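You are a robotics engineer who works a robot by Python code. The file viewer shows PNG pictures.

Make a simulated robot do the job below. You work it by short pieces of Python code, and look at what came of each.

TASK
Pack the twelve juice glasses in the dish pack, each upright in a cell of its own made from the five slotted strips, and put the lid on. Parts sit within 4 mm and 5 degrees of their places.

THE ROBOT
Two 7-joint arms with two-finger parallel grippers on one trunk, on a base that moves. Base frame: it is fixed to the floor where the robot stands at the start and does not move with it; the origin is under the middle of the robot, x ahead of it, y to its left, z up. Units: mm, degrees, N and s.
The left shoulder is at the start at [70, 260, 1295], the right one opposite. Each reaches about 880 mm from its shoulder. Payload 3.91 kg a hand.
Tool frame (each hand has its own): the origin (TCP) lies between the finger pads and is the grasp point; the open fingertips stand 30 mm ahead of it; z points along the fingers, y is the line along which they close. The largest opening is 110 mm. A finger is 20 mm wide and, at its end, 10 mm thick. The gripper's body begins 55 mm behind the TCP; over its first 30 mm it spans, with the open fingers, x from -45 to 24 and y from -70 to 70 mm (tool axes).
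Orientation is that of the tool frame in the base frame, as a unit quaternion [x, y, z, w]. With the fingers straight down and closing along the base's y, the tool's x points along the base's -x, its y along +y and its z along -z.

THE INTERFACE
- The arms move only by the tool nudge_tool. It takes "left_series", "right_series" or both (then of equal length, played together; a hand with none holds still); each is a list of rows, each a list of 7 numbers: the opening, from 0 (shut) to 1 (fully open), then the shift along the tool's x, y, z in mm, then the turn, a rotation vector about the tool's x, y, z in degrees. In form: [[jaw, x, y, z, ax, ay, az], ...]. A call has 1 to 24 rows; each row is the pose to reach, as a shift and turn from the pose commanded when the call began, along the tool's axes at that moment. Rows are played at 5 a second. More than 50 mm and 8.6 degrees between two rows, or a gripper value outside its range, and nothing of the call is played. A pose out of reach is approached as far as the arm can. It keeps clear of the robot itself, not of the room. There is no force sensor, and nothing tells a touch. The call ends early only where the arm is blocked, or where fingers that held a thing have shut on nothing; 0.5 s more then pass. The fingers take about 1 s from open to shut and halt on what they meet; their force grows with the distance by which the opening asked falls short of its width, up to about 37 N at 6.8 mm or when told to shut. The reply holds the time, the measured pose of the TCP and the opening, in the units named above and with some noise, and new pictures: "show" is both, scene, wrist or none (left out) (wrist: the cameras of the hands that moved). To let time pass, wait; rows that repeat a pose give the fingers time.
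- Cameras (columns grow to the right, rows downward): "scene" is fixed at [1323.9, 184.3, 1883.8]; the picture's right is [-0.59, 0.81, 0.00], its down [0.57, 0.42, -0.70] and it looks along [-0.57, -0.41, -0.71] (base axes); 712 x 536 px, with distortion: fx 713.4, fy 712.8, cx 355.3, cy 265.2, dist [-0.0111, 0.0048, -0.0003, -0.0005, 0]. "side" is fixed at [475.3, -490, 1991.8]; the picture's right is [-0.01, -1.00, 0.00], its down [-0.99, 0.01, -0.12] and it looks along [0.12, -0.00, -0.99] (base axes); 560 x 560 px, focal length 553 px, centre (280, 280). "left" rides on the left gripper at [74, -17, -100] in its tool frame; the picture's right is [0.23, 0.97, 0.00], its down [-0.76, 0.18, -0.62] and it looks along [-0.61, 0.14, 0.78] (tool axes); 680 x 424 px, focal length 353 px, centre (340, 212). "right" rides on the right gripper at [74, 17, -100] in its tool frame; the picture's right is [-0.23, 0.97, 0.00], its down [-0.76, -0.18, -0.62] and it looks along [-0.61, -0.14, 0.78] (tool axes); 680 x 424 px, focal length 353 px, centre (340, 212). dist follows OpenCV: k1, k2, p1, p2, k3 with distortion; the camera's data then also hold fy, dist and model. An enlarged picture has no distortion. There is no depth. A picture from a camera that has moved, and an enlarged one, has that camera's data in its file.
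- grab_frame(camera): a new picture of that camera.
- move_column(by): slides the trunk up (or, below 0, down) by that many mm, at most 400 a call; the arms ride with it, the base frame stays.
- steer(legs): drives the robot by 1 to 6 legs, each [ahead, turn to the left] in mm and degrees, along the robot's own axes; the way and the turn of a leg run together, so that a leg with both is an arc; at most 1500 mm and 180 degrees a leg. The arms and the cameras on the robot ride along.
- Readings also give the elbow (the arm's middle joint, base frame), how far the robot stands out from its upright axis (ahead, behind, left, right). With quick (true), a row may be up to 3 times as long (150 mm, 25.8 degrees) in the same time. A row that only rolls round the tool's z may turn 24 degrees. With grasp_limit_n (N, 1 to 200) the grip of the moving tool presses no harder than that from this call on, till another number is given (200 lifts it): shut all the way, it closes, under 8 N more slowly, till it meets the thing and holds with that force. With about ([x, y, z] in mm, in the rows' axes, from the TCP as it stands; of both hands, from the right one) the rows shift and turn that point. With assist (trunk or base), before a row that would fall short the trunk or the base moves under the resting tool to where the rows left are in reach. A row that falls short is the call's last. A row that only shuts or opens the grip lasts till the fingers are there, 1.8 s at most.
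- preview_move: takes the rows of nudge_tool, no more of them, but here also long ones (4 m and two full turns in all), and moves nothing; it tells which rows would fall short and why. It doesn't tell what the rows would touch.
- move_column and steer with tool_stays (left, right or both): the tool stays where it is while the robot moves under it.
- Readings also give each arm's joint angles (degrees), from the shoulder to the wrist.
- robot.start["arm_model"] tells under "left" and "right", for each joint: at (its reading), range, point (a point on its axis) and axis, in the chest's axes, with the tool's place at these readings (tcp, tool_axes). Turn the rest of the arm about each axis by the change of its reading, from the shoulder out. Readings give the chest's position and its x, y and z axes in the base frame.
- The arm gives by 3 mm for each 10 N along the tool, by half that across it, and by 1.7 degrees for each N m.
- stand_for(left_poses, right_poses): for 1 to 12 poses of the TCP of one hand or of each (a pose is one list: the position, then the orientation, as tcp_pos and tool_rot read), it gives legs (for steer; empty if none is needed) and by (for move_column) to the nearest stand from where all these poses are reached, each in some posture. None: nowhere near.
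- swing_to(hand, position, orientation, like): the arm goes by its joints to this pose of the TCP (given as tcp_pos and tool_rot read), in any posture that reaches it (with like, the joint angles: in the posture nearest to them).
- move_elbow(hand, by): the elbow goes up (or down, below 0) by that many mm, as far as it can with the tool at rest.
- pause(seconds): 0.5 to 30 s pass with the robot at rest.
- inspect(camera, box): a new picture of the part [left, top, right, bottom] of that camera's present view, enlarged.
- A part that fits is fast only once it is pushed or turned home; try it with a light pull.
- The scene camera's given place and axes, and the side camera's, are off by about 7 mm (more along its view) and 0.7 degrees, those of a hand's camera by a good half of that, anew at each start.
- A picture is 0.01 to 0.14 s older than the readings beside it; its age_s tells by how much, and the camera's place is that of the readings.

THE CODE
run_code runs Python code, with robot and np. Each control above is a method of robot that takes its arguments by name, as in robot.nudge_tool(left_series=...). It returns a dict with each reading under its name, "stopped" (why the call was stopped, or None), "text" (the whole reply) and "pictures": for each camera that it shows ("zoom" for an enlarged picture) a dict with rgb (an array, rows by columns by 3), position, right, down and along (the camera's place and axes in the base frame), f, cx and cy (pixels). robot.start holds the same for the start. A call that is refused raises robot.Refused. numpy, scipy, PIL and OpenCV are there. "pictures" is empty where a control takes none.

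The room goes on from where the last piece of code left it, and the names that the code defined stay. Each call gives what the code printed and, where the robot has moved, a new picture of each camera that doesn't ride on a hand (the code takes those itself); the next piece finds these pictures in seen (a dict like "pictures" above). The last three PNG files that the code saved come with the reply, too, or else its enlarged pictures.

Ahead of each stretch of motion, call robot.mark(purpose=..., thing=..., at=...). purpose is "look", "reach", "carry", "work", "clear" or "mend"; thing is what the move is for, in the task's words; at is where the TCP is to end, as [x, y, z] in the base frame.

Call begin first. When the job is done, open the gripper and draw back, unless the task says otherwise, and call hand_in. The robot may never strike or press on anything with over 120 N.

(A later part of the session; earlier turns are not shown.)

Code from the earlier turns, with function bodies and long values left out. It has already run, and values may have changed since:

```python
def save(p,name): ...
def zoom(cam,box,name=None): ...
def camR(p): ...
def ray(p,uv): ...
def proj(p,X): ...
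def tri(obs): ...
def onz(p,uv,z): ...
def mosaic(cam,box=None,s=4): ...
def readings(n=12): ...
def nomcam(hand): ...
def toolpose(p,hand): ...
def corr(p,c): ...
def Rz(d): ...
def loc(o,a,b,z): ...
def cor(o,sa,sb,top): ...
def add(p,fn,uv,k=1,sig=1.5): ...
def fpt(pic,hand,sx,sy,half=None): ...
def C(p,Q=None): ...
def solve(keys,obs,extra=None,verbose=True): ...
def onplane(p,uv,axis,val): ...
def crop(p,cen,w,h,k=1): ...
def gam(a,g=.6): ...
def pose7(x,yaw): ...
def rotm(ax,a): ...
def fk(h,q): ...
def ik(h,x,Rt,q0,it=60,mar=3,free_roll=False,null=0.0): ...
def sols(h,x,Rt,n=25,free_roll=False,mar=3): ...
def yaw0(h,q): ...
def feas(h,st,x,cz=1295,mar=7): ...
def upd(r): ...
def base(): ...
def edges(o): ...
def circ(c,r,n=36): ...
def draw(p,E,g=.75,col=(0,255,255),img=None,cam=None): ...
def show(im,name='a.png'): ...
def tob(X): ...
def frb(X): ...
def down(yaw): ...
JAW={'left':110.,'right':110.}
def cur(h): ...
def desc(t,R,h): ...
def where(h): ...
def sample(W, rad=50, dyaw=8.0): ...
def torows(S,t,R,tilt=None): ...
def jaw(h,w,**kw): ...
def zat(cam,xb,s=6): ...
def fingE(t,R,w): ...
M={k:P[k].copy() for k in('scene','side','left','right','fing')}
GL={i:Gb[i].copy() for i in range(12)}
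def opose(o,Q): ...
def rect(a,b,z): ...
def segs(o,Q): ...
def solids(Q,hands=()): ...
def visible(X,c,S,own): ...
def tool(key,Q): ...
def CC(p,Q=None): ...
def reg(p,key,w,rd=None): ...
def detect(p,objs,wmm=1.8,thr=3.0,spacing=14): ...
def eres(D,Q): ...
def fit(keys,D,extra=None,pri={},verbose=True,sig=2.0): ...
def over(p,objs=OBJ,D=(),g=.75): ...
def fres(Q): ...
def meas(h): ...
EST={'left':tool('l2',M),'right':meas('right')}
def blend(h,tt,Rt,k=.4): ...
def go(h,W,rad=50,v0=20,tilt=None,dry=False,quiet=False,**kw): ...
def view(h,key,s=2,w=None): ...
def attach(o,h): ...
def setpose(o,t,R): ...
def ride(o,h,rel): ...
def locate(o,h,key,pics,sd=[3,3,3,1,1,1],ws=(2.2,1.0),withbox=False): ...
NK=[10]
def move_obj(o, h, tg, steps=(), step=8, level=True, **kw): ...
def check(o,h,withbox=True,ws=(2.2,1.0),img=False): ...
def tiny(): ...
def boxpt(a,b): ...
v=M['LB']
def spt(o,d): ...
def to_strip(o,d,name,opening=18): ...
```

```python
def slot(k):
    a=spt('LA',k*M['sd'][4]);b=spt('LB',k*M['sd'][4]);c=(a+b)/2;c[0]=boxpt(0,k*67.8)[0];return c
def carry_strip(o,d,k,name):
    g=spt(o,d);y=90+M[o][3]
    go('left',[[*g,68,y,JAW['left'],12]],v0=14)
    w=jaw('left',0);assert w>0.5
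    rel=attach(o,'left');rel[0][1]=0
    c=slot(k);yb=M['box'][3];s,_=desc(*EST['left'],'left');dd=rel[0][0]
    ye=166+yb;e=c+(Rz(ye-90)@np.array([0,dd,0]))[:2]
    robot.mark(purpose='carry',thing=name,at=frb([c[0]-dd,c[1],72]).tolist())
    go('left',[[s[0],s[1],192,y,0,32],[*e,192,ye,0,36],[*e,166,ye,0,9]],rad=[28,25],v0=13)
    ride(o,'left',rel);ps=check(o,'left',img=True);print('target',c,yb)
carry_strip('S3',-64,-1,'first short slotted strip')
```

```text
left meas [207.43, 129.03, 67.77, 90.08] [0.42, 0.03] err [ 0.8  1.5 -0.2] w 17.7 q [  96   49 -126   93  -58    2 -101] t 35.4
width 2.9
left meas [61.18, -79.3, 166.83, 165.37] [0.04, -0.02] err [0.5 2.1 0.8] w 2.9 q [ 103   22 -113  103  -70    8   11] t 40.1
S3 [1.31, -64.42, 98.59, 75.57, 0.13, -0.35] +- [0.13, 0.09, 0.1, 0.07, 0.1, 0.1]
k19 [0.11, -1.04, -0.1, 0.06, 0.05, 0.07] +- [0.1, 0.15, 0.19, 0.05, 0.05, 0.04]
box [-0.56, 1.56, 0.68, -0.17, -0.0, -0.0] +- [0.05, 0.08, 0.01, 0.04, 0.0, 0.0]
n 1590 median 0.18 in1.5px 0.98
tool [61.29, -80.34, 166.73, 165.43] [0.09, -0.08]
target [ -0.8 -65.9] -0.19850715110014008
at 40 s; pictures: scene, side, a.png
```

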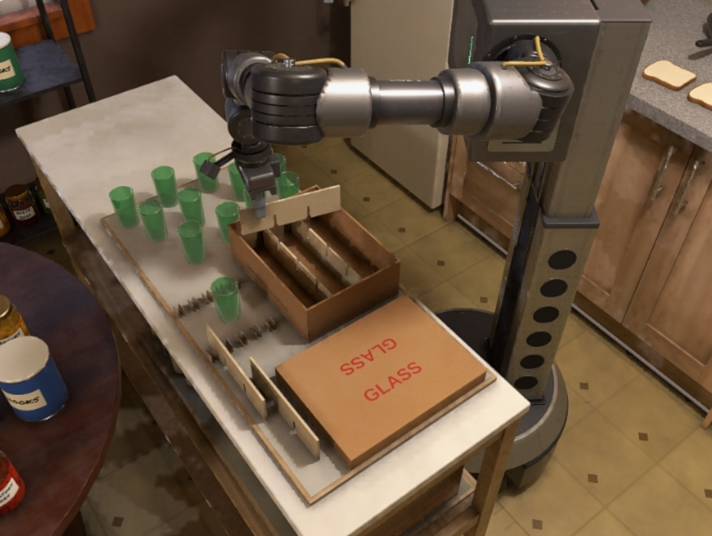

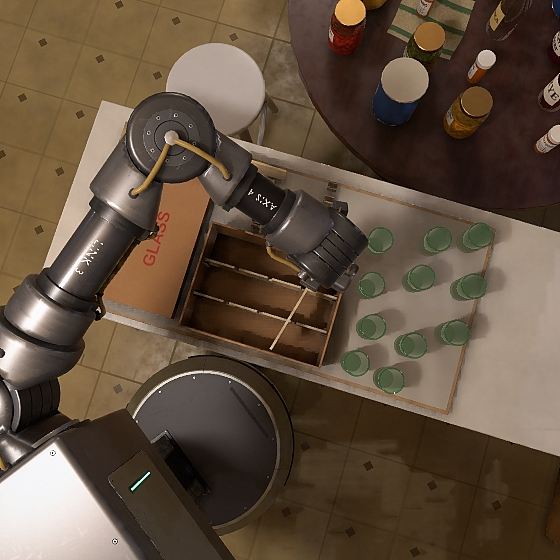

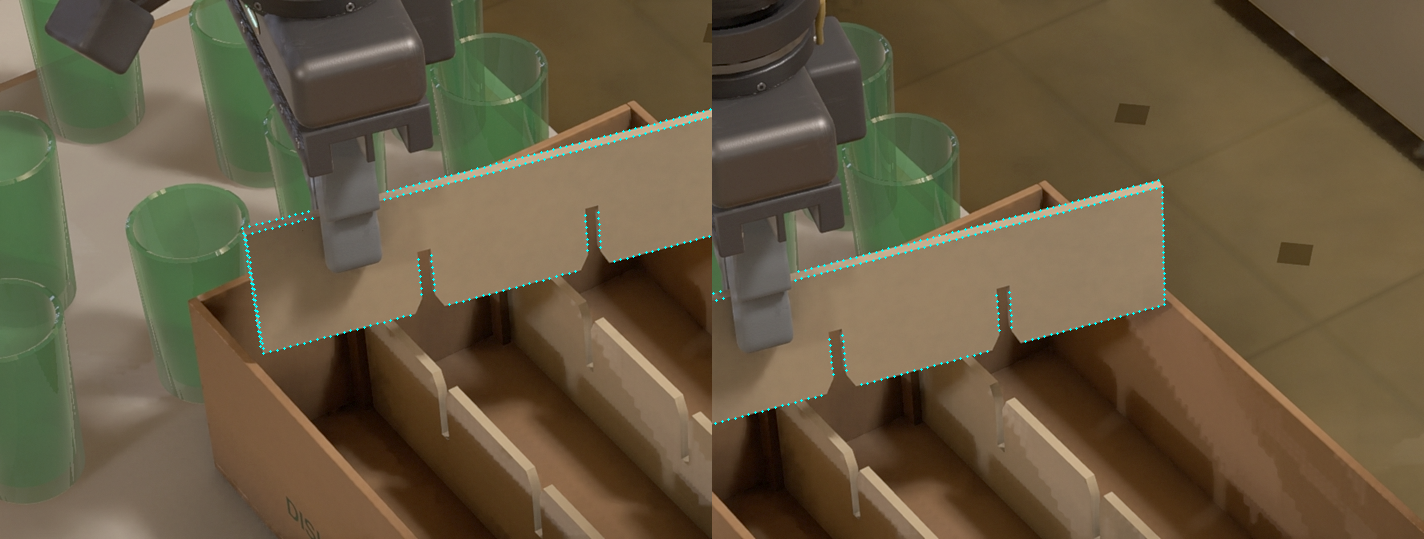

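```python
def refit(objs,ps,sd=[1.5,1.5,1,.5,.3,1.5]):
    pr={o:(M[o].copy(),np.array(sd,float)) for o in objs}
    for i,w in enumerate((1.8,1.0)):
        D=sum([detect(p,objs,w) for p in ps],[]);fit(objs,D,None,pr,verbose=i==1)
def enter(o,k):
    c=slot(k);yb=M['box'][3]
    move_obj(o,'left',[(*c,z,y+yb) for z,y in((94,76),(87,76),(81,79.5),(76,84.5),(72,88.5),(68,90))])
    ps=check(o,'left');refit(['LA','LB'],ps);print('target',slot(k),M['box'][3]);tiny()
enter('S3',-1)
```

```text
err [-0.5  0.4 -0.7] w 2.9 t 41.6 chest z 1295.6
S3 [-1.71, -65.57, 68.48, 89.83, -0.07, 0.22] +- [0.15, 0.11, 0.12, 0.07, 0.11, 0.11]
k20 [-0.57, -0.16, 0.55, 0.12, 0.08, 0.06] +- [0.08, 0.14, 0.15, 0.05, 0.04, 0.04]
box [-0.56, 1.55, 0.68, -0.18, -0.0, -0.0] +- [0.06, 0.07, 0.01, 0.04, 0.0, 0.0]
n 1632 median 0.2 in1.5px 0.99
tool [60.05, -65.84, 136.14, 179.85] [-0.23, 0.14]
LA [-34.88, 2.16, 4.56, -0.09, -0.04, -0.09] +- [0.1, 0.19, 0.13, 0.07, 0.12, 0.1]
LB [34.0, 1.4, 4.55, -0.19, 0.01, -0.02] +- [0.08, 0.17, 0.16, 0.05, 0.12, 0.09]
n 704 median 0.09 in1.5px 0.99
target [ -0.8 -66. ] -0.17710925488893514
at 42 s; pictures: scene, side, t.png
```

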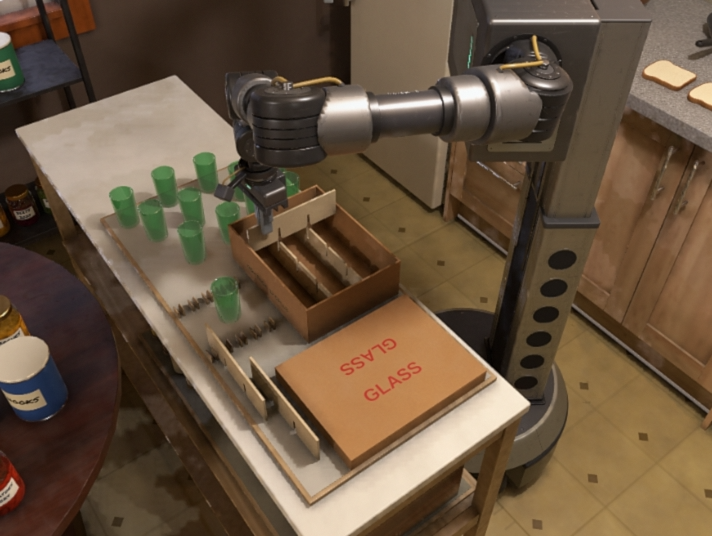

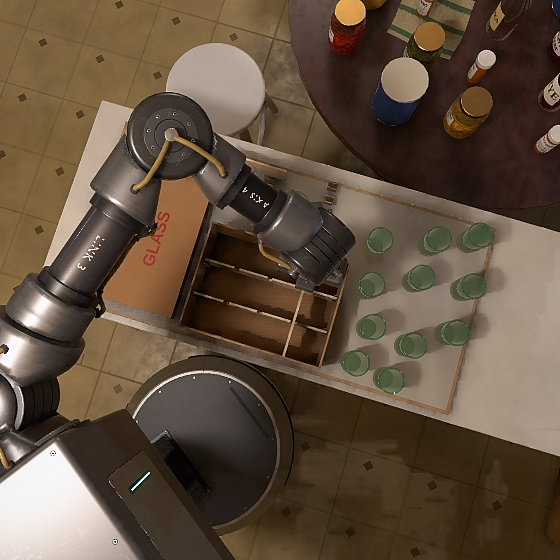

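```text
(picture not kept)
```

```python
def seat(o,k,name):
    c=slot(k);yb=90+M['box'][3];s,_=desc(*EST['left'],'left')
    robot.mark(purpose='work',thing=name,at=frb([s[0],s[1],72]).tolist())
    move_obj(o,'left',[(*c,z,yb) for z in(63,57,50,42,34,27)])
    ps=check(o,'left');v=M[o];assert abs(v[4])<.8 and v[2]<30
    c=(slot(k)+v[:2])/2
    move_obj(o,'left',[(*c,z,yb) for z in(19,12,7,3.5)])
    ps=check(o,'left',img=True)
seat('S3',-1,'first short slotted strip')
```

```text
err [-0.5 -0.5  1.4] w 2.9 t 43.2 chest z 1295.7
S3 [-0.82, -66.98, 27.42, 89.81, -0.06, 0.27] +- [0.22, 0.13, 0.15, 0.08, 0.14, 0.13]
k21 [0.52, -0.09, -0.43, 0.05, 0.04, 0.02] +- [0.07, 0.13, 0.11, 0.06, 0.04, 0.04]
box [-0.59, 1.55, 0.68, -0.18, -0.0, -0.0] +- [0.05, 0.07, 0.01, 0.03, 0.0, 0.0]
n 1578 median 0.14 in1.5px 0.98
tool [61.1, -67.16, 95.55, 179.77] [-0.25, 0.14]
err [0.2 0.2 1. ] w 2.9 t 44.2 chest z 1295.0
S3 [-1.02, -66.89, 4.43, 89.65, 0.25, 0.3] +- [0.23, 0.15, 0.18, 0.12, 0.18, 0.16]
k22 [-0.54, -0.9, -1.09, -0.08, -0.08, -0.0] +- [0.09, 0.19, 0.15, 0.06, 0.04, 0.05]
box [-0.5, 1.6, 0.68, -0.17, -0.0, -0.0] +- [0.05, 0.07, 0.01, 0.03, 0.0, 0.0]
n 1504 median 0.27 in1.5px 0.82
tool [60.85, -67.73, 71.49, 179.8] [0.0, 0.15]
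at 44 s; pictures: scene, side, a.png
```

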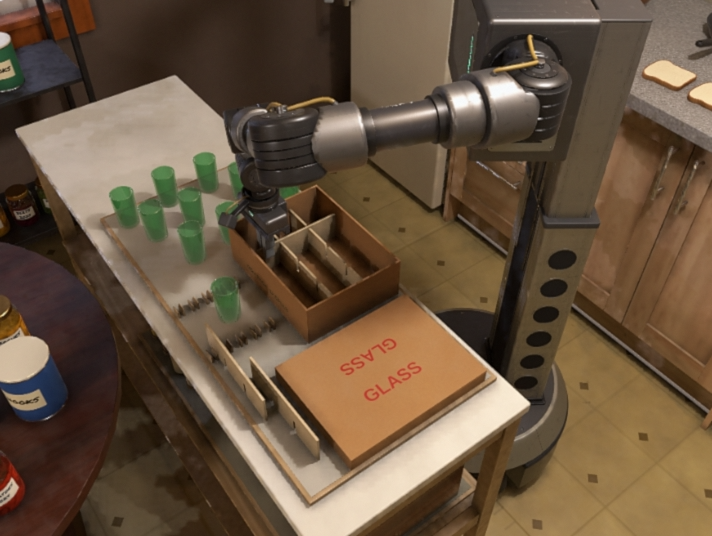

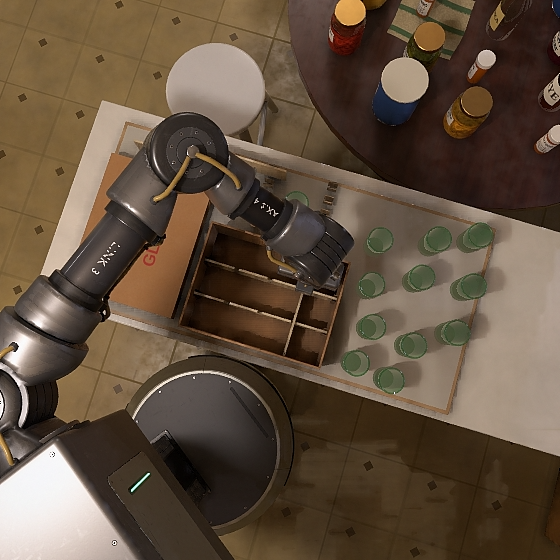

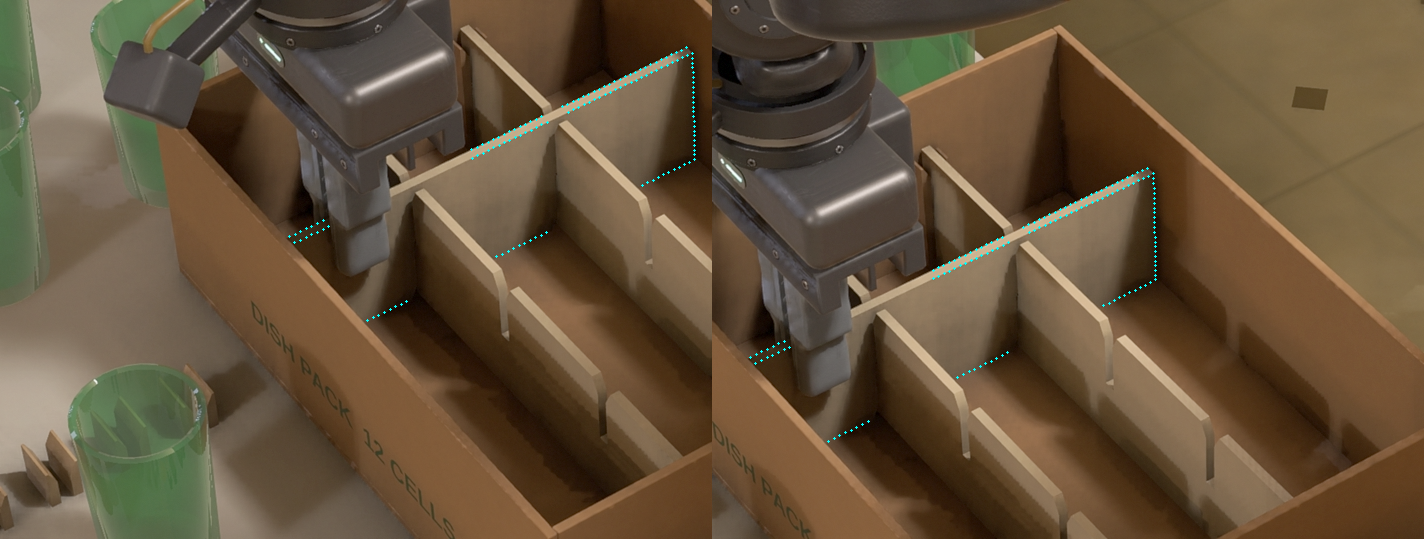

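```python
robot.mark(purpose='clear',thing='first short slotted strip',at=frb([61,-67,150]).tolist())
jaw('left',18)
to_strip('S1',-3,'second short slotted strip')
BP=[zat('side',[0,0,60],3.4),zat('scene',[0,0,60],3.6)]
refit(['LA','LB','S3'],BP)
```

```text
width 17.6
left meas [252.22, 134.39, 100.76, 89.53] [-0.28, -0.22] err [ 0.5  3.2 -0.2] w 17.6 q [  98   48 -124   83  -64    9 -110] t 48.7
S1 [251.74, 134.22, 0.67, -0.7, 0.0, 0.04] +- [0.09, 0.1, 0.1, 0.05, 0.01, 0.08]
k23 [-1.51, 0.04, -0.06, 0.01, -0.01, 0.01] +- [0.13, 0.18, 0.26, 0.07, 0.06, 0.05]
n 182 median 0.2 in1.5px 0.99
tool [250.71, 134.43, 100.7, 89.54] [-0.28, -0.23]
LA [-34.88, 1.43, 4.74, -0.13, 0.01, 0.01] +- [0.2, 0.57, 0.37, 0.08, 0.24, 0.22]
LB [32.98, 1.04, 4.71, -0.25, 0.02, -0.04] +- [0.19, 0.53, 0.32, 0.08, 0.21, 0.21]
S3 [-0.91, -66.62, 4.71, 89.8, 0.07, 0.41] +- [0.66, 0.26, 0.39, 0.12, 0.25, 0.3]
n 397 median 0.07 in1.5px 0.97
at 49 s; pictures: scene, side, a.png
```

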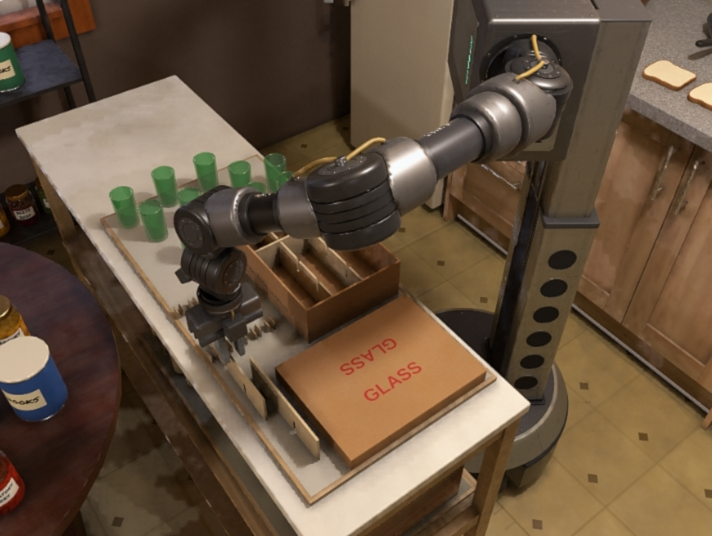

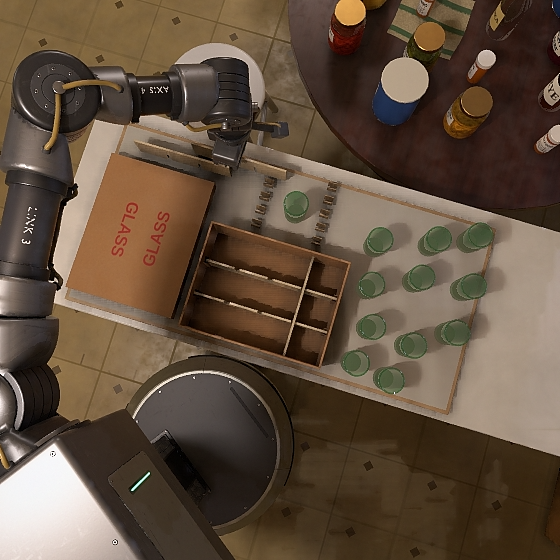

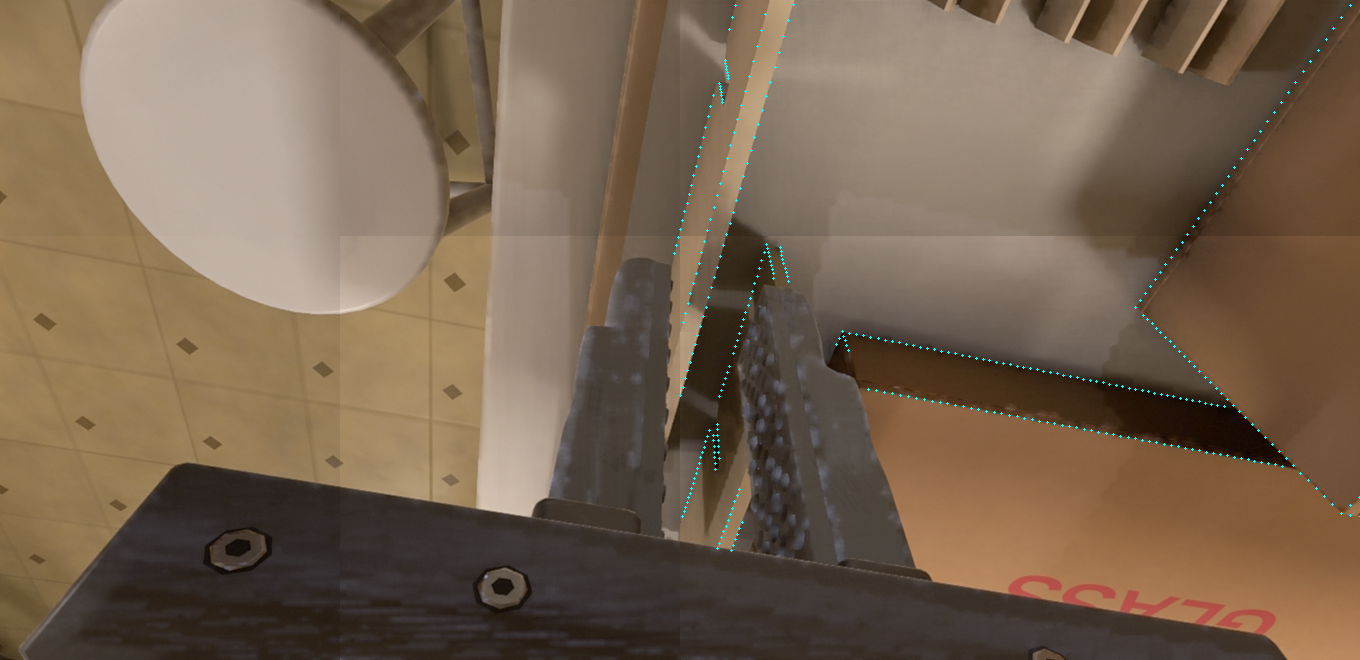

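```python
carry_strip('S1',-4,0,'second short slotted strip')
v=M['S1'];assert abs(v[4])<1 and np.linalg.norm(v[:2]-slot(0))<5
enter('S1',0)
```

```text
left meas [252.81, 129.59, 66.91, 89.1] [0.01, 0.04] err [ 1.1 -0.6 -1.1] w 17.6 q [  94   47 -124   80  -60    8 -111] t 49.8
width 2.8
left meas [3.19, -0.08, 164.01, 165.89] [-0.17, 0.12] err [-0.4 -0.3 -2. ] w 2.8 q [ 104   29 -114  126  -69    0   27] t 54.5
S1 [0.38, 0.68, 96.31, 76.38, -0.97, 0.25] +- [0.19, 0.14, 0.18, 0.09, 0.15, 0.16]
k24 [-0.0, -0.29, 0.06, 0.08, -0.01, -0.03] +- [0.1, 0.13, 0.07, 0.05, 0.05, 0.03]
box [-0.61, 1.58, 0.68, -0.19, -0.0, -0.0] +- [0.05, 0.07, 0.01, 0.03, 0.0, 0.0]
n 1655 median 0.2 in1.5px 0.96
tool [3.19, -0.37, 164.07, 165.86] [-0.09, 0.12]
target [-0.5  1.2] -0.1674603182684851
err [-0.4 -1.3 -0. ] w 2.8 t 56.2 chest z 1292.9
S1 [-0.83, 0.28, 64.4, 89.27, 0.21, -0.53] +- [0.18, 0.12, 0.15, 0.08, 0.12, 0.11]
k25 [0.78, 0.1, 0.32, 0.03, 0.02, 0.02] +- [0.08, 0.11, 0.07, 0.05, 0.05, 0.03]
box [-0.6, 1.54, 0.68, -0.2, -0.0, -0.0] +- [0.05, 0.08, 0.01, 0.03, 0.0, 0.0]
n 1771 median 0.18 in1.5px 0.98
tool [3.9, -0.6, 135.98, 179.07] [0.43, -0.86]
LA [-34.85, 1.3, 4.64, -0.09, -0.04, -0.08] +- [0.09, 0.16, 0.13, 0.05, 0.09, 0.09]
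LB [32.92, 1.17, 4.7, -0.25, 0.04, -0.02] +- [0.1, 0.17, 0.23, 0.05, 0.14, 0.1]
n 716 median 0.11 in1.5px 0.97
target [-0.6  1.2] -0.19567393936869845
at 56 s; pictures: scene, side, a.png, t.png
```

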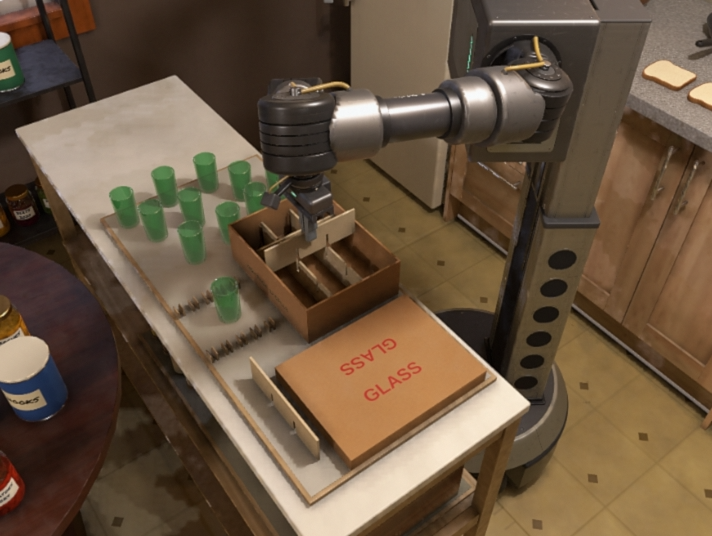

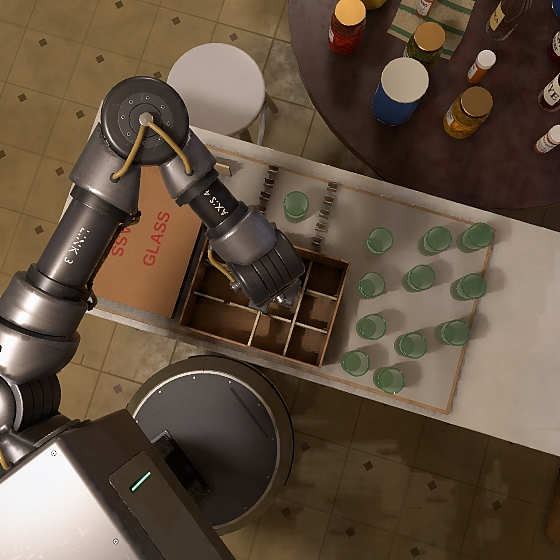

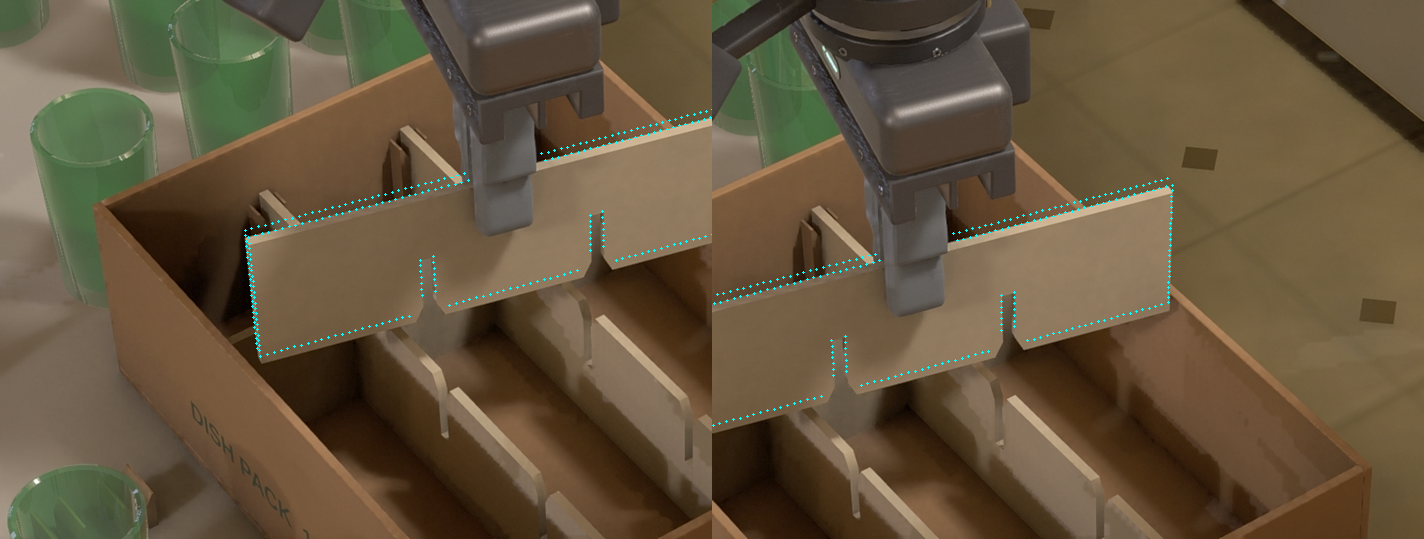

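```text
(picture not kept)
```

```python
ps=check('S1','left',img=True)
```

```text
S1 [-0.87, 0.26, 64.37, 89.26, 0.23, -0.53] +- [0.18, 0.12, 0.15, 0.08, 0.12, 0.11]
k26 [0.75, 0.07, 0.32, 0.04, 0.01, 0.02] +- [0.08, 0.11, 0.07, 0.05, 0.05, 0.03]
box [-0.61, 1.54, 0.68, -0.2, -0.0, -0.0] +- [0.05, 0.07, 0.01, 0.03, 0.0, 0.0]
n 1791 median 0.16 in1.5px 0.98
tool [3.87, -0.63, 135.98, 179.07] [0.44, -0.86]
at 56 s; pictures: a.png
```

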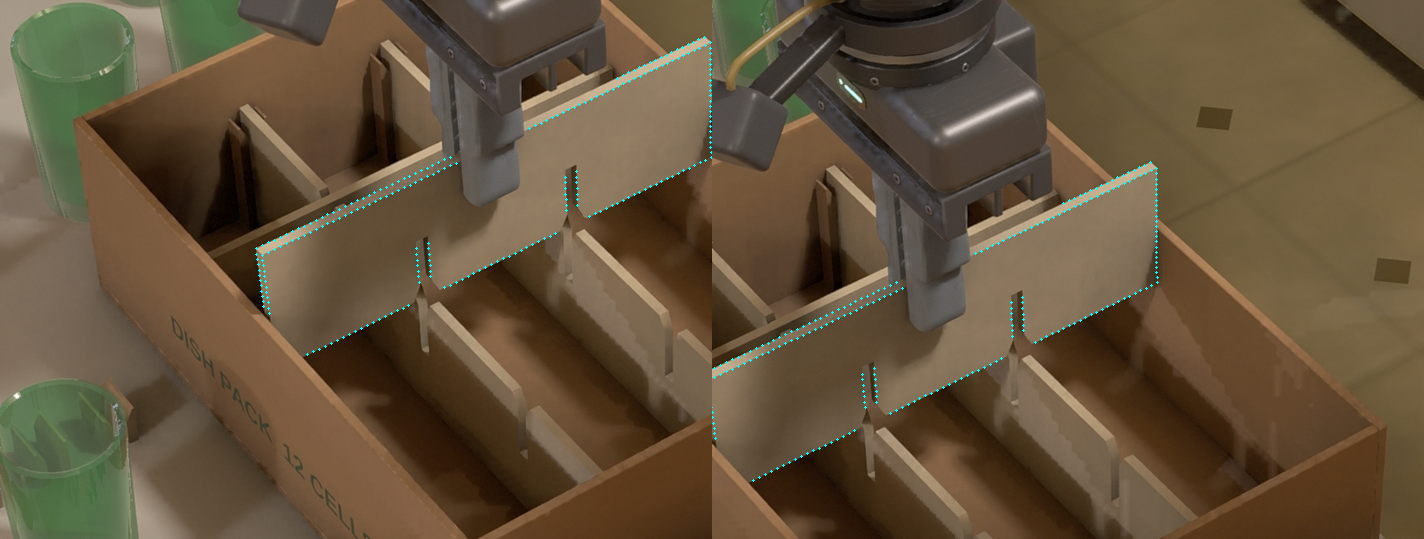

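```python
seat('S1',0,'second short slotted strip')
```

```text
err [-0.7 -0.2  0.6] w 2.8 t 57.7 chest z 1292.9
S1 [-0.88, 0.17, 27.67, 89.94, -0.03, 0.36] +- [3.0, 0.14, 0.16, 0.09, 0.14, 0.13]
k27 [-0.18, -0.53, 0.15, 0.01, -0.01, -0.02] +- [0.05, 0.09, 0.08, 0.04, 0.05, 0.02]
box [-0.62, 1.51, 0.68, -0.2, -0.0, -0.0] +- [0.04, 0.08, 0.01, 0.03, 0.0, 0.0]
n 1748 median 0.19 in1.5px 0.98
tool [2.96, 0.37, 99.34, 179.8] [-0.43, -0.58]
err [0.4 1.4 0.7] w 2.8 t 58.8 chest z 1293.8
S1 [-0.89, 1.45, 4.82, 89.93, -0.11, -0.25] +- [0.78, 0.15, 0.17, 0.09, 0.15, 0.15]
k28 [0.32, -1.03, 0.66, -0.0, 0.04, 0.02] +- [0.04, 0.08, 0.07, 0.05, 0.04, 0.03]
box [-0.63, 1.49, 0.68, -0.19, -0.0, -0.0] +- [0.04, 0.08, 0.01, 0.03, 0.0, 0.0]
n 1691 median 0.18 in1.5px 0.97
tool [3.83, 0.86, 76.52, 179.8] [0.26, -0.5]
at 59 s; pictures: scene, side, a.png
```

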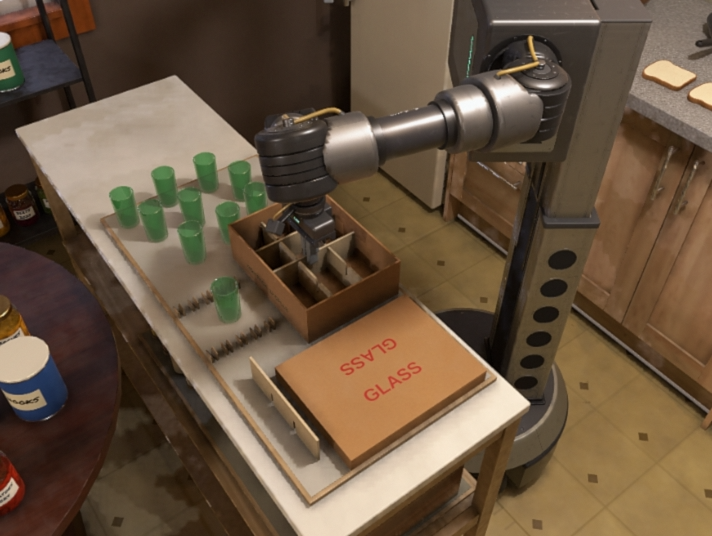

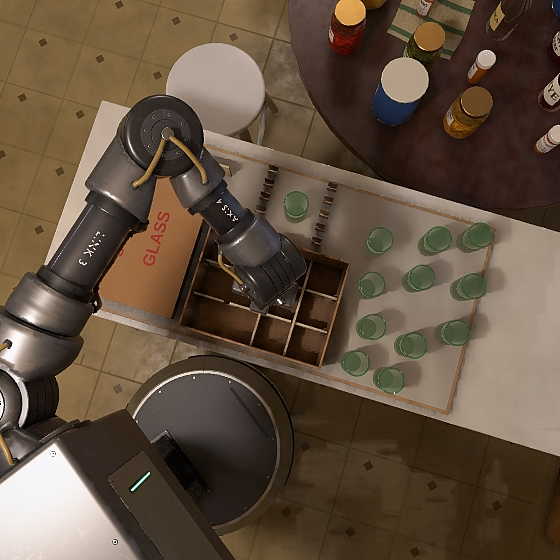

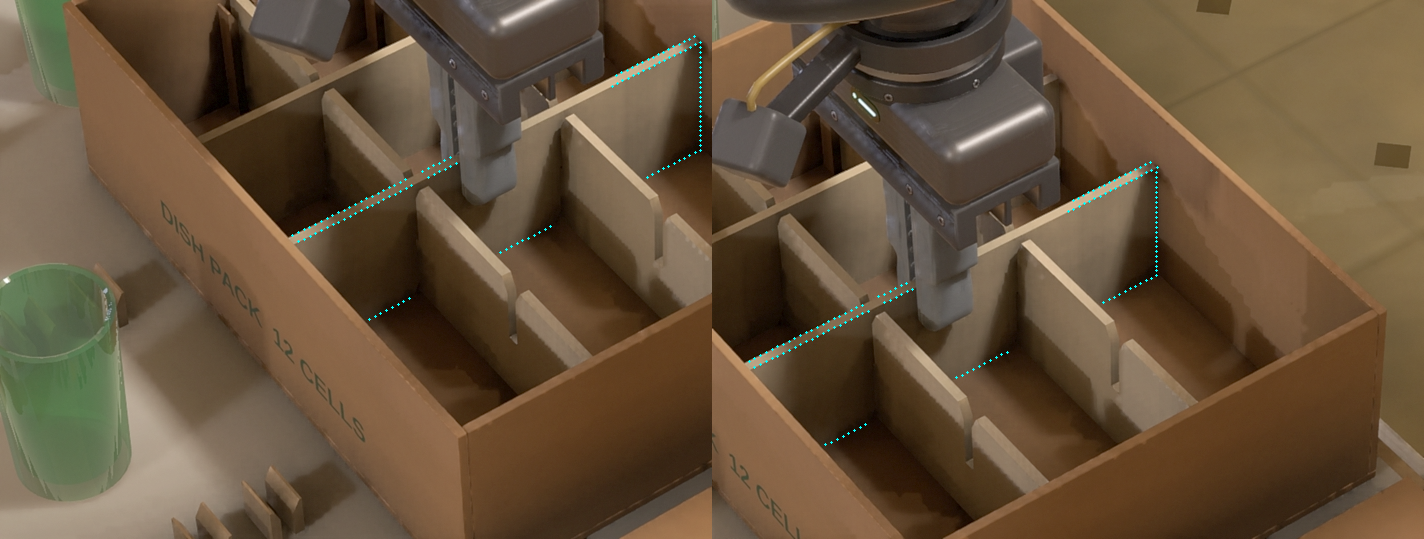

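```python
robot.mark(purpose='clear',thing='second short slotted strip',at=frb([4,1,150]).tolist())
jaw('left',18)
go('left',[[4,1,160,180,18,45],[225,246,160,90,18,45],[225,246,68,90,18,45],[225,246,192,90,18,45],[0,69,192,166,18,45],[0,69,72,180,18,45]],dry=True)
to_strip('S2',-2,'third short slotted strip')
```

```text
width 17.5
28 rows every row is in reach
left meas [226.75, 245.34, 98.06, 90.14] [0.02, 0.32] err [ 1.9  1.  -2.9] w 17.5 q [ 101   65 -124   94  -65    3 -116] t 63.2
S2 [224.82, 246.34, 0.68, 0.31, 0.0, 0.05] +- [0.08, 0.1, 0.1, 0.05, 0.01, 0.08]
k29 [-1.19, -0.82, 0.24, -0.02, 0.02, 0.05] +- [0.15, 0.2, 0.41, 0.08, 0.07, 0.05]
n 119 median 0.11 in1.5px 1.0
tool [225.56, 244.52, 98.3, 90.19] [-0.0, 0.34]
at 63 s; pictures: scene, side, a.png
```

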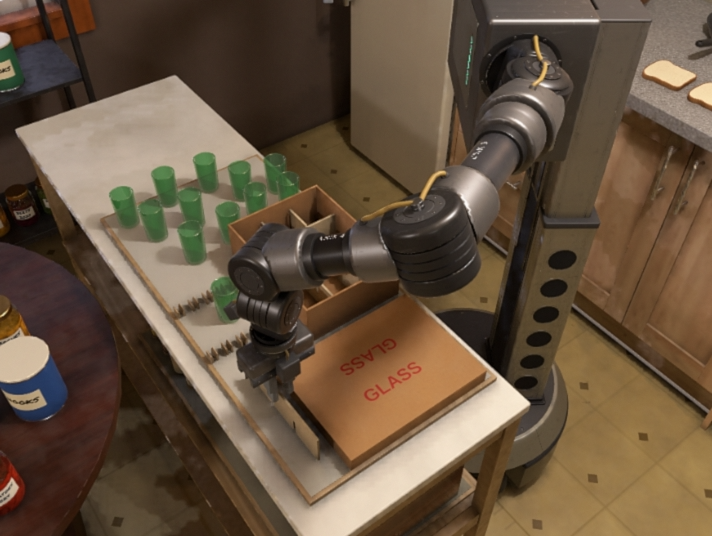

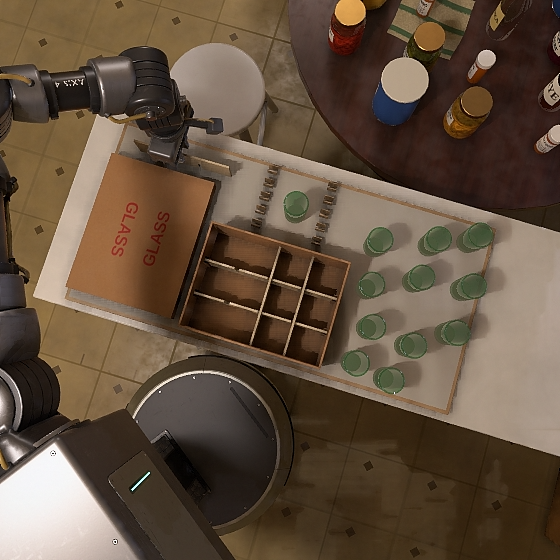

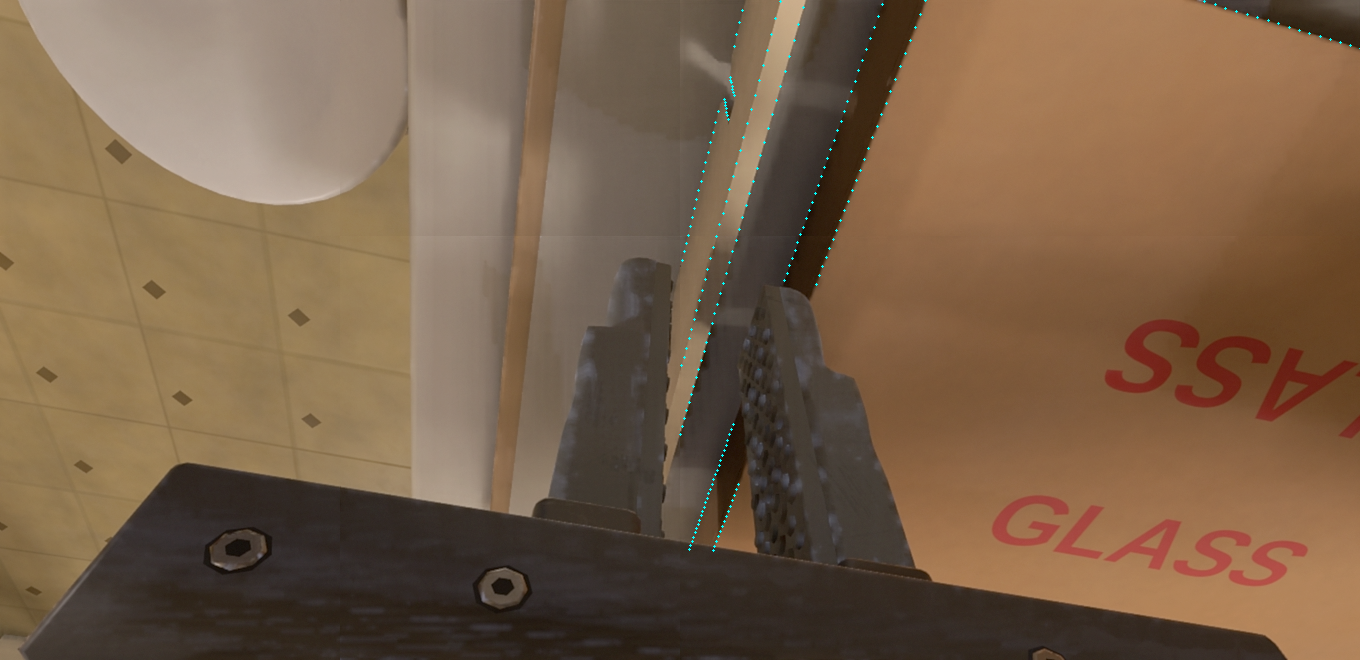

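```python
carry_strip('S2',-2,1,'third short slotted strip')
```

```text
left meas [225.27, 244.53, 67.97, 90.19] [-0.37, 0.03] err [ 0.4  0.2 -0. ] w 17.5 q [  96   64 -124   91  -61    2 -117] t 64.2
width 2.7
left meas [0.57, 69.99, 165.15, 166.1] [0.01, 0.1] err [-0.9  1.4 -0.8] w 2.7 q [ 105   39 -116  137  -71   -4   27] t 69.1
S2 [-1.45, 70.74, 97.39, 75.95, 0.05, -0.12] +- [0.15, 0.1, 0.13, 0.07, 0.11, 0.11]
k30 [-0.27, -0.22, -0.46, 0.04, 0.04, -0.04] +- [0.11, 0.1, 0.1, 0.04, 0.05, 0.02]
box [-0.59, 1.58, 0.68, -0.19, -0.0, -0.0] +- [0.05, 0.06, 0.01, 0.03, 0.0, 0.0]
n 1918 median 0.21 in1.5px 0.97
tool [0.3, 69.77, 164.69, 166.06] [0.04, 0.06]
target [-0.4 69. ] -0.18556582176176306
at 69 s; pictures: scene, side, a.png
```

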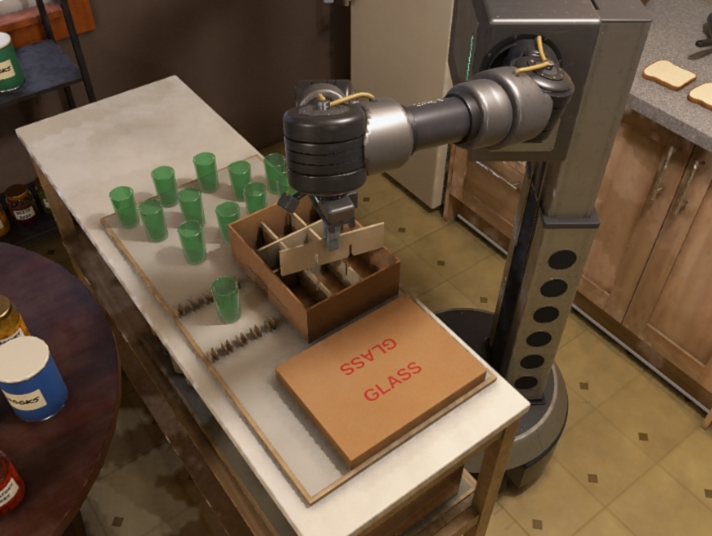

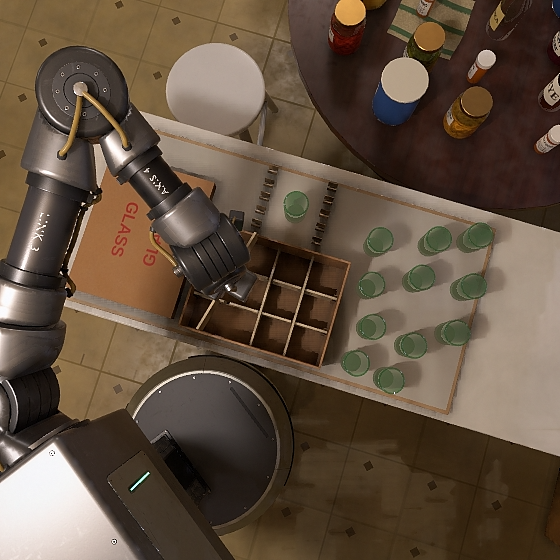

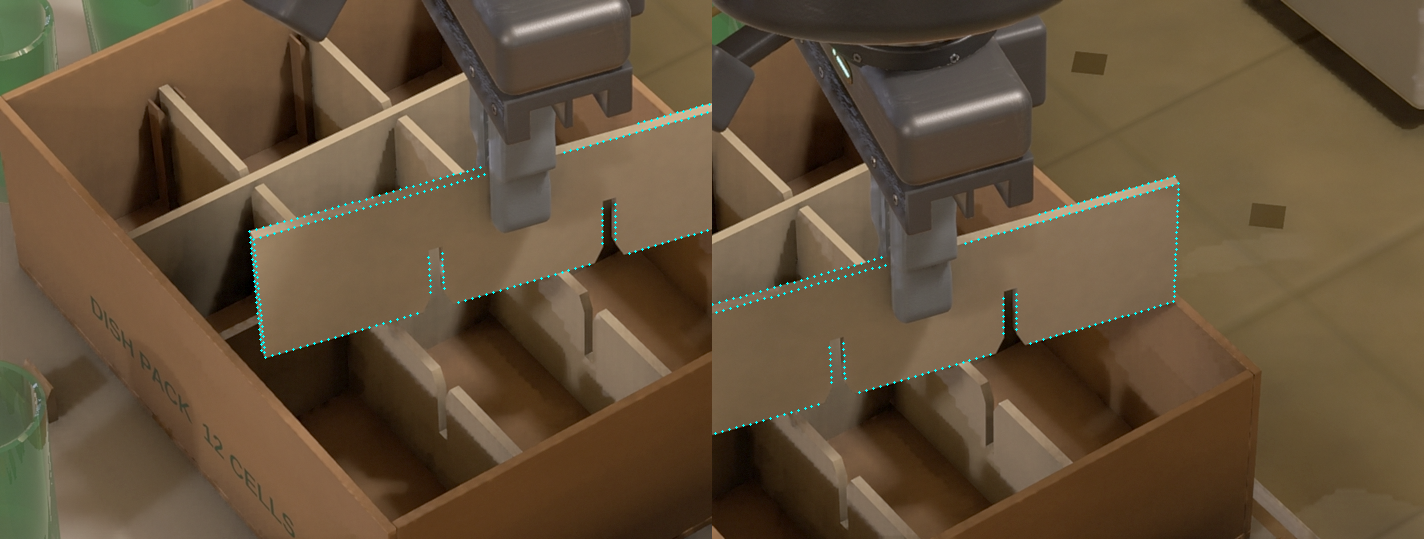

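```python
enter('S2',1)
v=M['S2'];assert abs(v[4])<.7 and np.linalg.norm(v[:2]-slot(1))<2.5
seat('S2',1,'third short slotted strip')
```

```text
err [ 0.3 -1.7 -0.4] w 2.7 t 70.7 chest z 1296.0
S2 [0.24, 67.47, 68.16, 89.68, -0.08, -0.25] +- [0.16, 0.11, 0.15, 0.07, 0.11, 0.1]
k31 [0.45, -0.06, 0.46, 0.12, -0.0, 0.04] +- [0.08, 0.08, 0.09, 0.04, 0.05, 0.02]
box [-0.59, 1.53, 0.68, -0.18, -0.0, -0.0] +- [0.05, 0.06, 0.01, 0.03, 0.0, 0.0]
n 1900 median 0.19 in1.5px 0.98
tool [2.22, 66.86, 135.41, 179.66] [0.21, 0.08]
LA [-34.91, 1.26, 4.6, -0.15, 0.06, -0.08] +- [0.14, 0.24, 0.21, 0.08, 0.15, 0.12]
LB [32.85, 1.09, 4.63, -0.24, 0.05, 0.03] +- [0.12, 0.2, 0.26, 0.05, 0.17, 0.12]
n 518 median 0.11 in1.5px 0.96
target [-0.4 69. ] -0.18097181218653674
err [0.7 0.9 0.8] w 2.7 t 72.3 chest z 1292.9
S2 [-0.09, 68.88, 27.64, 89.67, -0.2, -0.18] +- [3.0, 0.13, 0.16, 0.08, 0.14, 0.13]
k32 [-0.66, -1.21, -0.43, 0.14, -0.02, -0.02] +- [0.05, 0.06, 0.08, 0.04, 0.05, 0.03]
box [-0.63, 1.48, 0.68, -0.18, -0.0, -0.0] +- [0.06, 0.06, 0.01, 0.03, 0.0, 0.0]
n 1748 median 0.21 in1.5px 0.97
tool [1.69, 68.33, 94.58, 179.57] [0.22, 0.09]
err [0.7 0.1 1.6] w 2.7 t 73.4 chest z 1293.0
S2 [0.66, 68.27, 4.65, 90.23, 0.07, 0.16] +- [0.2, 0.17, 0.2, 0.08, 0.16, 0.17]
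k33 [-0.22, -0.57, 0.22, 0.15, 0.01, 0.17] +- [0.04, 0.06, 0.07, 0.04, 0.05, 0.03]
box [-0.55, 1.51, 0.68, -0.18, -0.0, -0.0] +- [0.06, 0.06, 0.01, 0.03, 0.0, 0.0]
n 1622 median 0.26 in1.5px 0.89
tool [2.27, 68.13, 72.26, 180.26] [-0.12, 0.02]
at 73 s; pictures: scene, side, t.png, a.png
```

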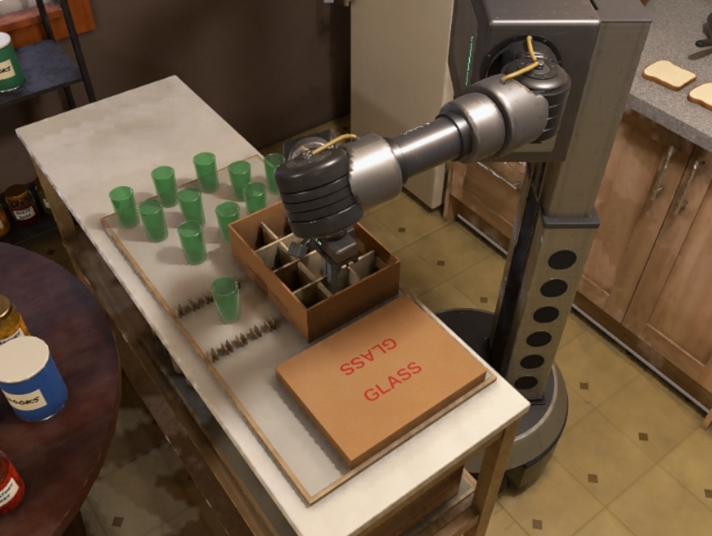

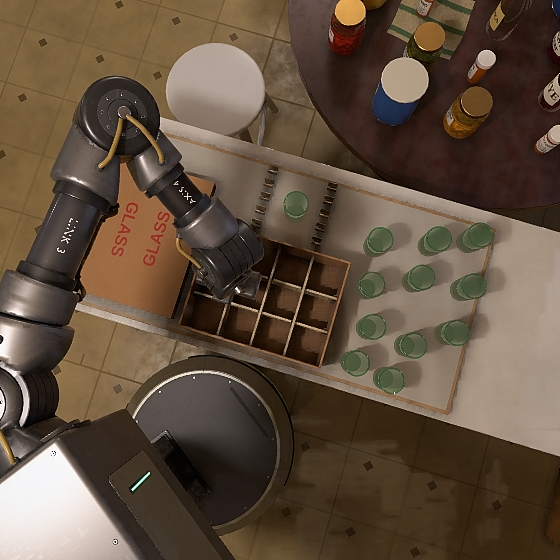

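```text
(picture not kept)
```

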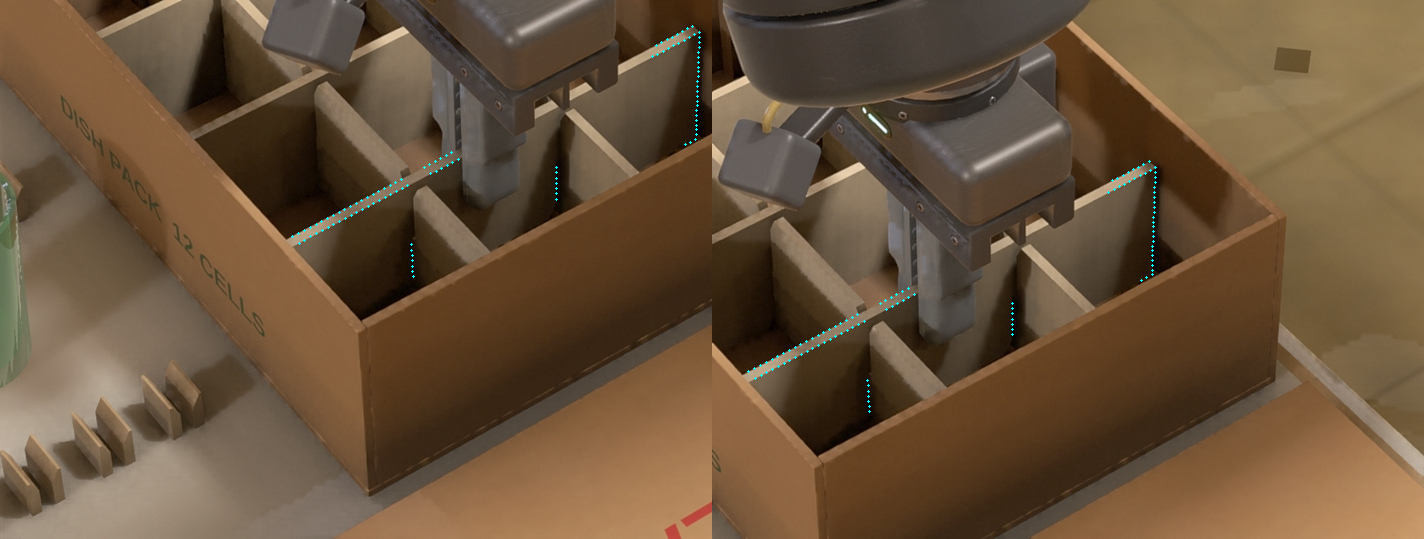

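```python
def fpts(c,yaw,w):
    u=np.array([np.cos(np.radians(yaw)),np.sin(np.radians(yaw))]);v=np.array([-u[1],u[0]])
    return np.array([np.array(c[:2])+x*u+s*(w/2+y)*v for s in(1,-1) for x in np.linspace(-10,10,9) for y in(0,5,10)])
def clear(c,yaw,w,others):
    X=fpts(c,yaw,w);d=[np.linalg.norm(X-np.array(o[:2]),axis=1).min()-25 for o in others]
    Y=np.abs((X-M['box'][:2])@Rz(M['box'][3])[:2,:2])
    if abs(c[0])<100 and abs(c[1])<135:d.append((np.array([101.9,135.75])-Y).min())
    else:d.append(np.linalg.norm(np.maximum(Y-[105.6,139.5],0),axis=1).min())
    return min(d)
st=base();print(st)
for i,g in GL.items():
    print(i,g,'L',[bool(feas('left',st,(*g[:2],z),1295,5)[0]) for z in(97,215)],'R',[[int(feas('right',(st[0],st[1],hd),(*g[:2],z),1360,5)[0]) for z in(97,215)] for hd in(15,20)],[int(clear(g,y,68,[o for j,o in GL.items() if j!=i])) for y in range(0,180,15)])
for a in(-68,0,68):
    print(a,[('L' if all(feas('left',st,(a,b,z),1295,5)[0] for z in(100,215)) else '-')+''.join('R' if all(feas('right',(st[0],st[1],hd),(a,b,z),cz,5)[0] for z in(100,215)) else '-' for hd,cz in((15,1360),(20,1360),(20,1295))) for b in(102,34,-34,-102)])
for cz in(1295,1330,1360):print(cz,[hd for hd in range(10,31,2) if all(feas('right',(st[0],st[1],hd),(177,187,z),cz)[0] and feas('left',(st[0],st[1],hd),(-79,375,z),cz)[0] for z in(40,150))])
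```

```text
[-453.5   84.1  -35.7]
0 [187.2  -5.3  82. ] L [True, True] R [[1, 1], [1, 1]] [72, 60, 51, 43, 38, 37, 38, 37, 39, 44, 51, 61]
1 [ 165.5 -182.1   81.8] L [True, True] R [[1, 1], [1, 1]] [39, 40, 32, 30, 25, 19, 19, 18, 20, 27, 38, 37]
2 [ 199.6 -289.9   81.2] L [False, False] R [[1, 1], [1, 1]] [11, 11, 10, 12, 13, 13, 12, 14, 21, 31, 28, 18]
3 [ 229.7 -364.9   81.8] L [False, False] R [[1, 1], [1, 1]] [11, 11, 10, 12, 19, 29, 31, 31, 32, 38, 28, 18]
4 [  77.1 -190.    81. ] L [True, True] R [[1, 1], [1, 1]] [7, 6, 8, 13, 21, 16, 11, 12, 11, 13, 8, 6]
5 [ 117.7 -278.1   81.9] L [False, False] R [[1, 1], [1, 1]] [28, 26, 27, 20, 13, 13, 12, 14, 21, 31, 36, 30]
6 [ 129.5 -377.2   82.1] L [False, False] R [[1, 1], [1, 1]] [30, 29, 31, 34, 27, 26, 26, 26, 31, 38, 36, 30]
7 [  -1.2 -213.1   81.6] L [True, True] R [[1, 1], [1, 1]] [14, 15, 22, 13, 6, 5, 5, 7, 11, 15, 15, 14]
8 [  33.8 -369.    82.4] L [False, False] R [[1, 1], [1, 1]] [20, 15, 16, 15, 18, 26, 26, 26, 31, 41, 41, 30]
9 [ -12.4 -296.7   82.1] L [True, True] R [[1, 1], [1, 1]] [14, 15, 16, 12, 9, 10, 9, 14, 24, 22, 15, 14]
10 [ -75.8 -201.8   81.2] L [True, True] R [[1, 0], [1, 0]] [2, 5, 13, 13, 6, 5, 5, 7, 14, 10, 3, 3]
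11 [ -88.3 -273.5   80.6] L [True, True] R [[1, 0], [1, 0]] [2, 5, 13, 12, 9, 10, 9, 14, 20, 10, 3, 3]
-68 ['-RRR', '-R--', 'L---', 'L---']
0 ['-RRR', 'LRRR', 'LRRR', 'LRR-']
68 ['LRRR', 'LRRR', 'LRRR', 'LRRR']
1295 [12, 14, 16, 18, 20, 22, 24, 26, 28, 30]
1330 [14, 16, 18, 20, 22, 24, 26, 28, 30]
1360 [16, 18, 20, 22, 24, 26, 28, 30]
at 73 s; pictures: none, as the robot has not moved
```

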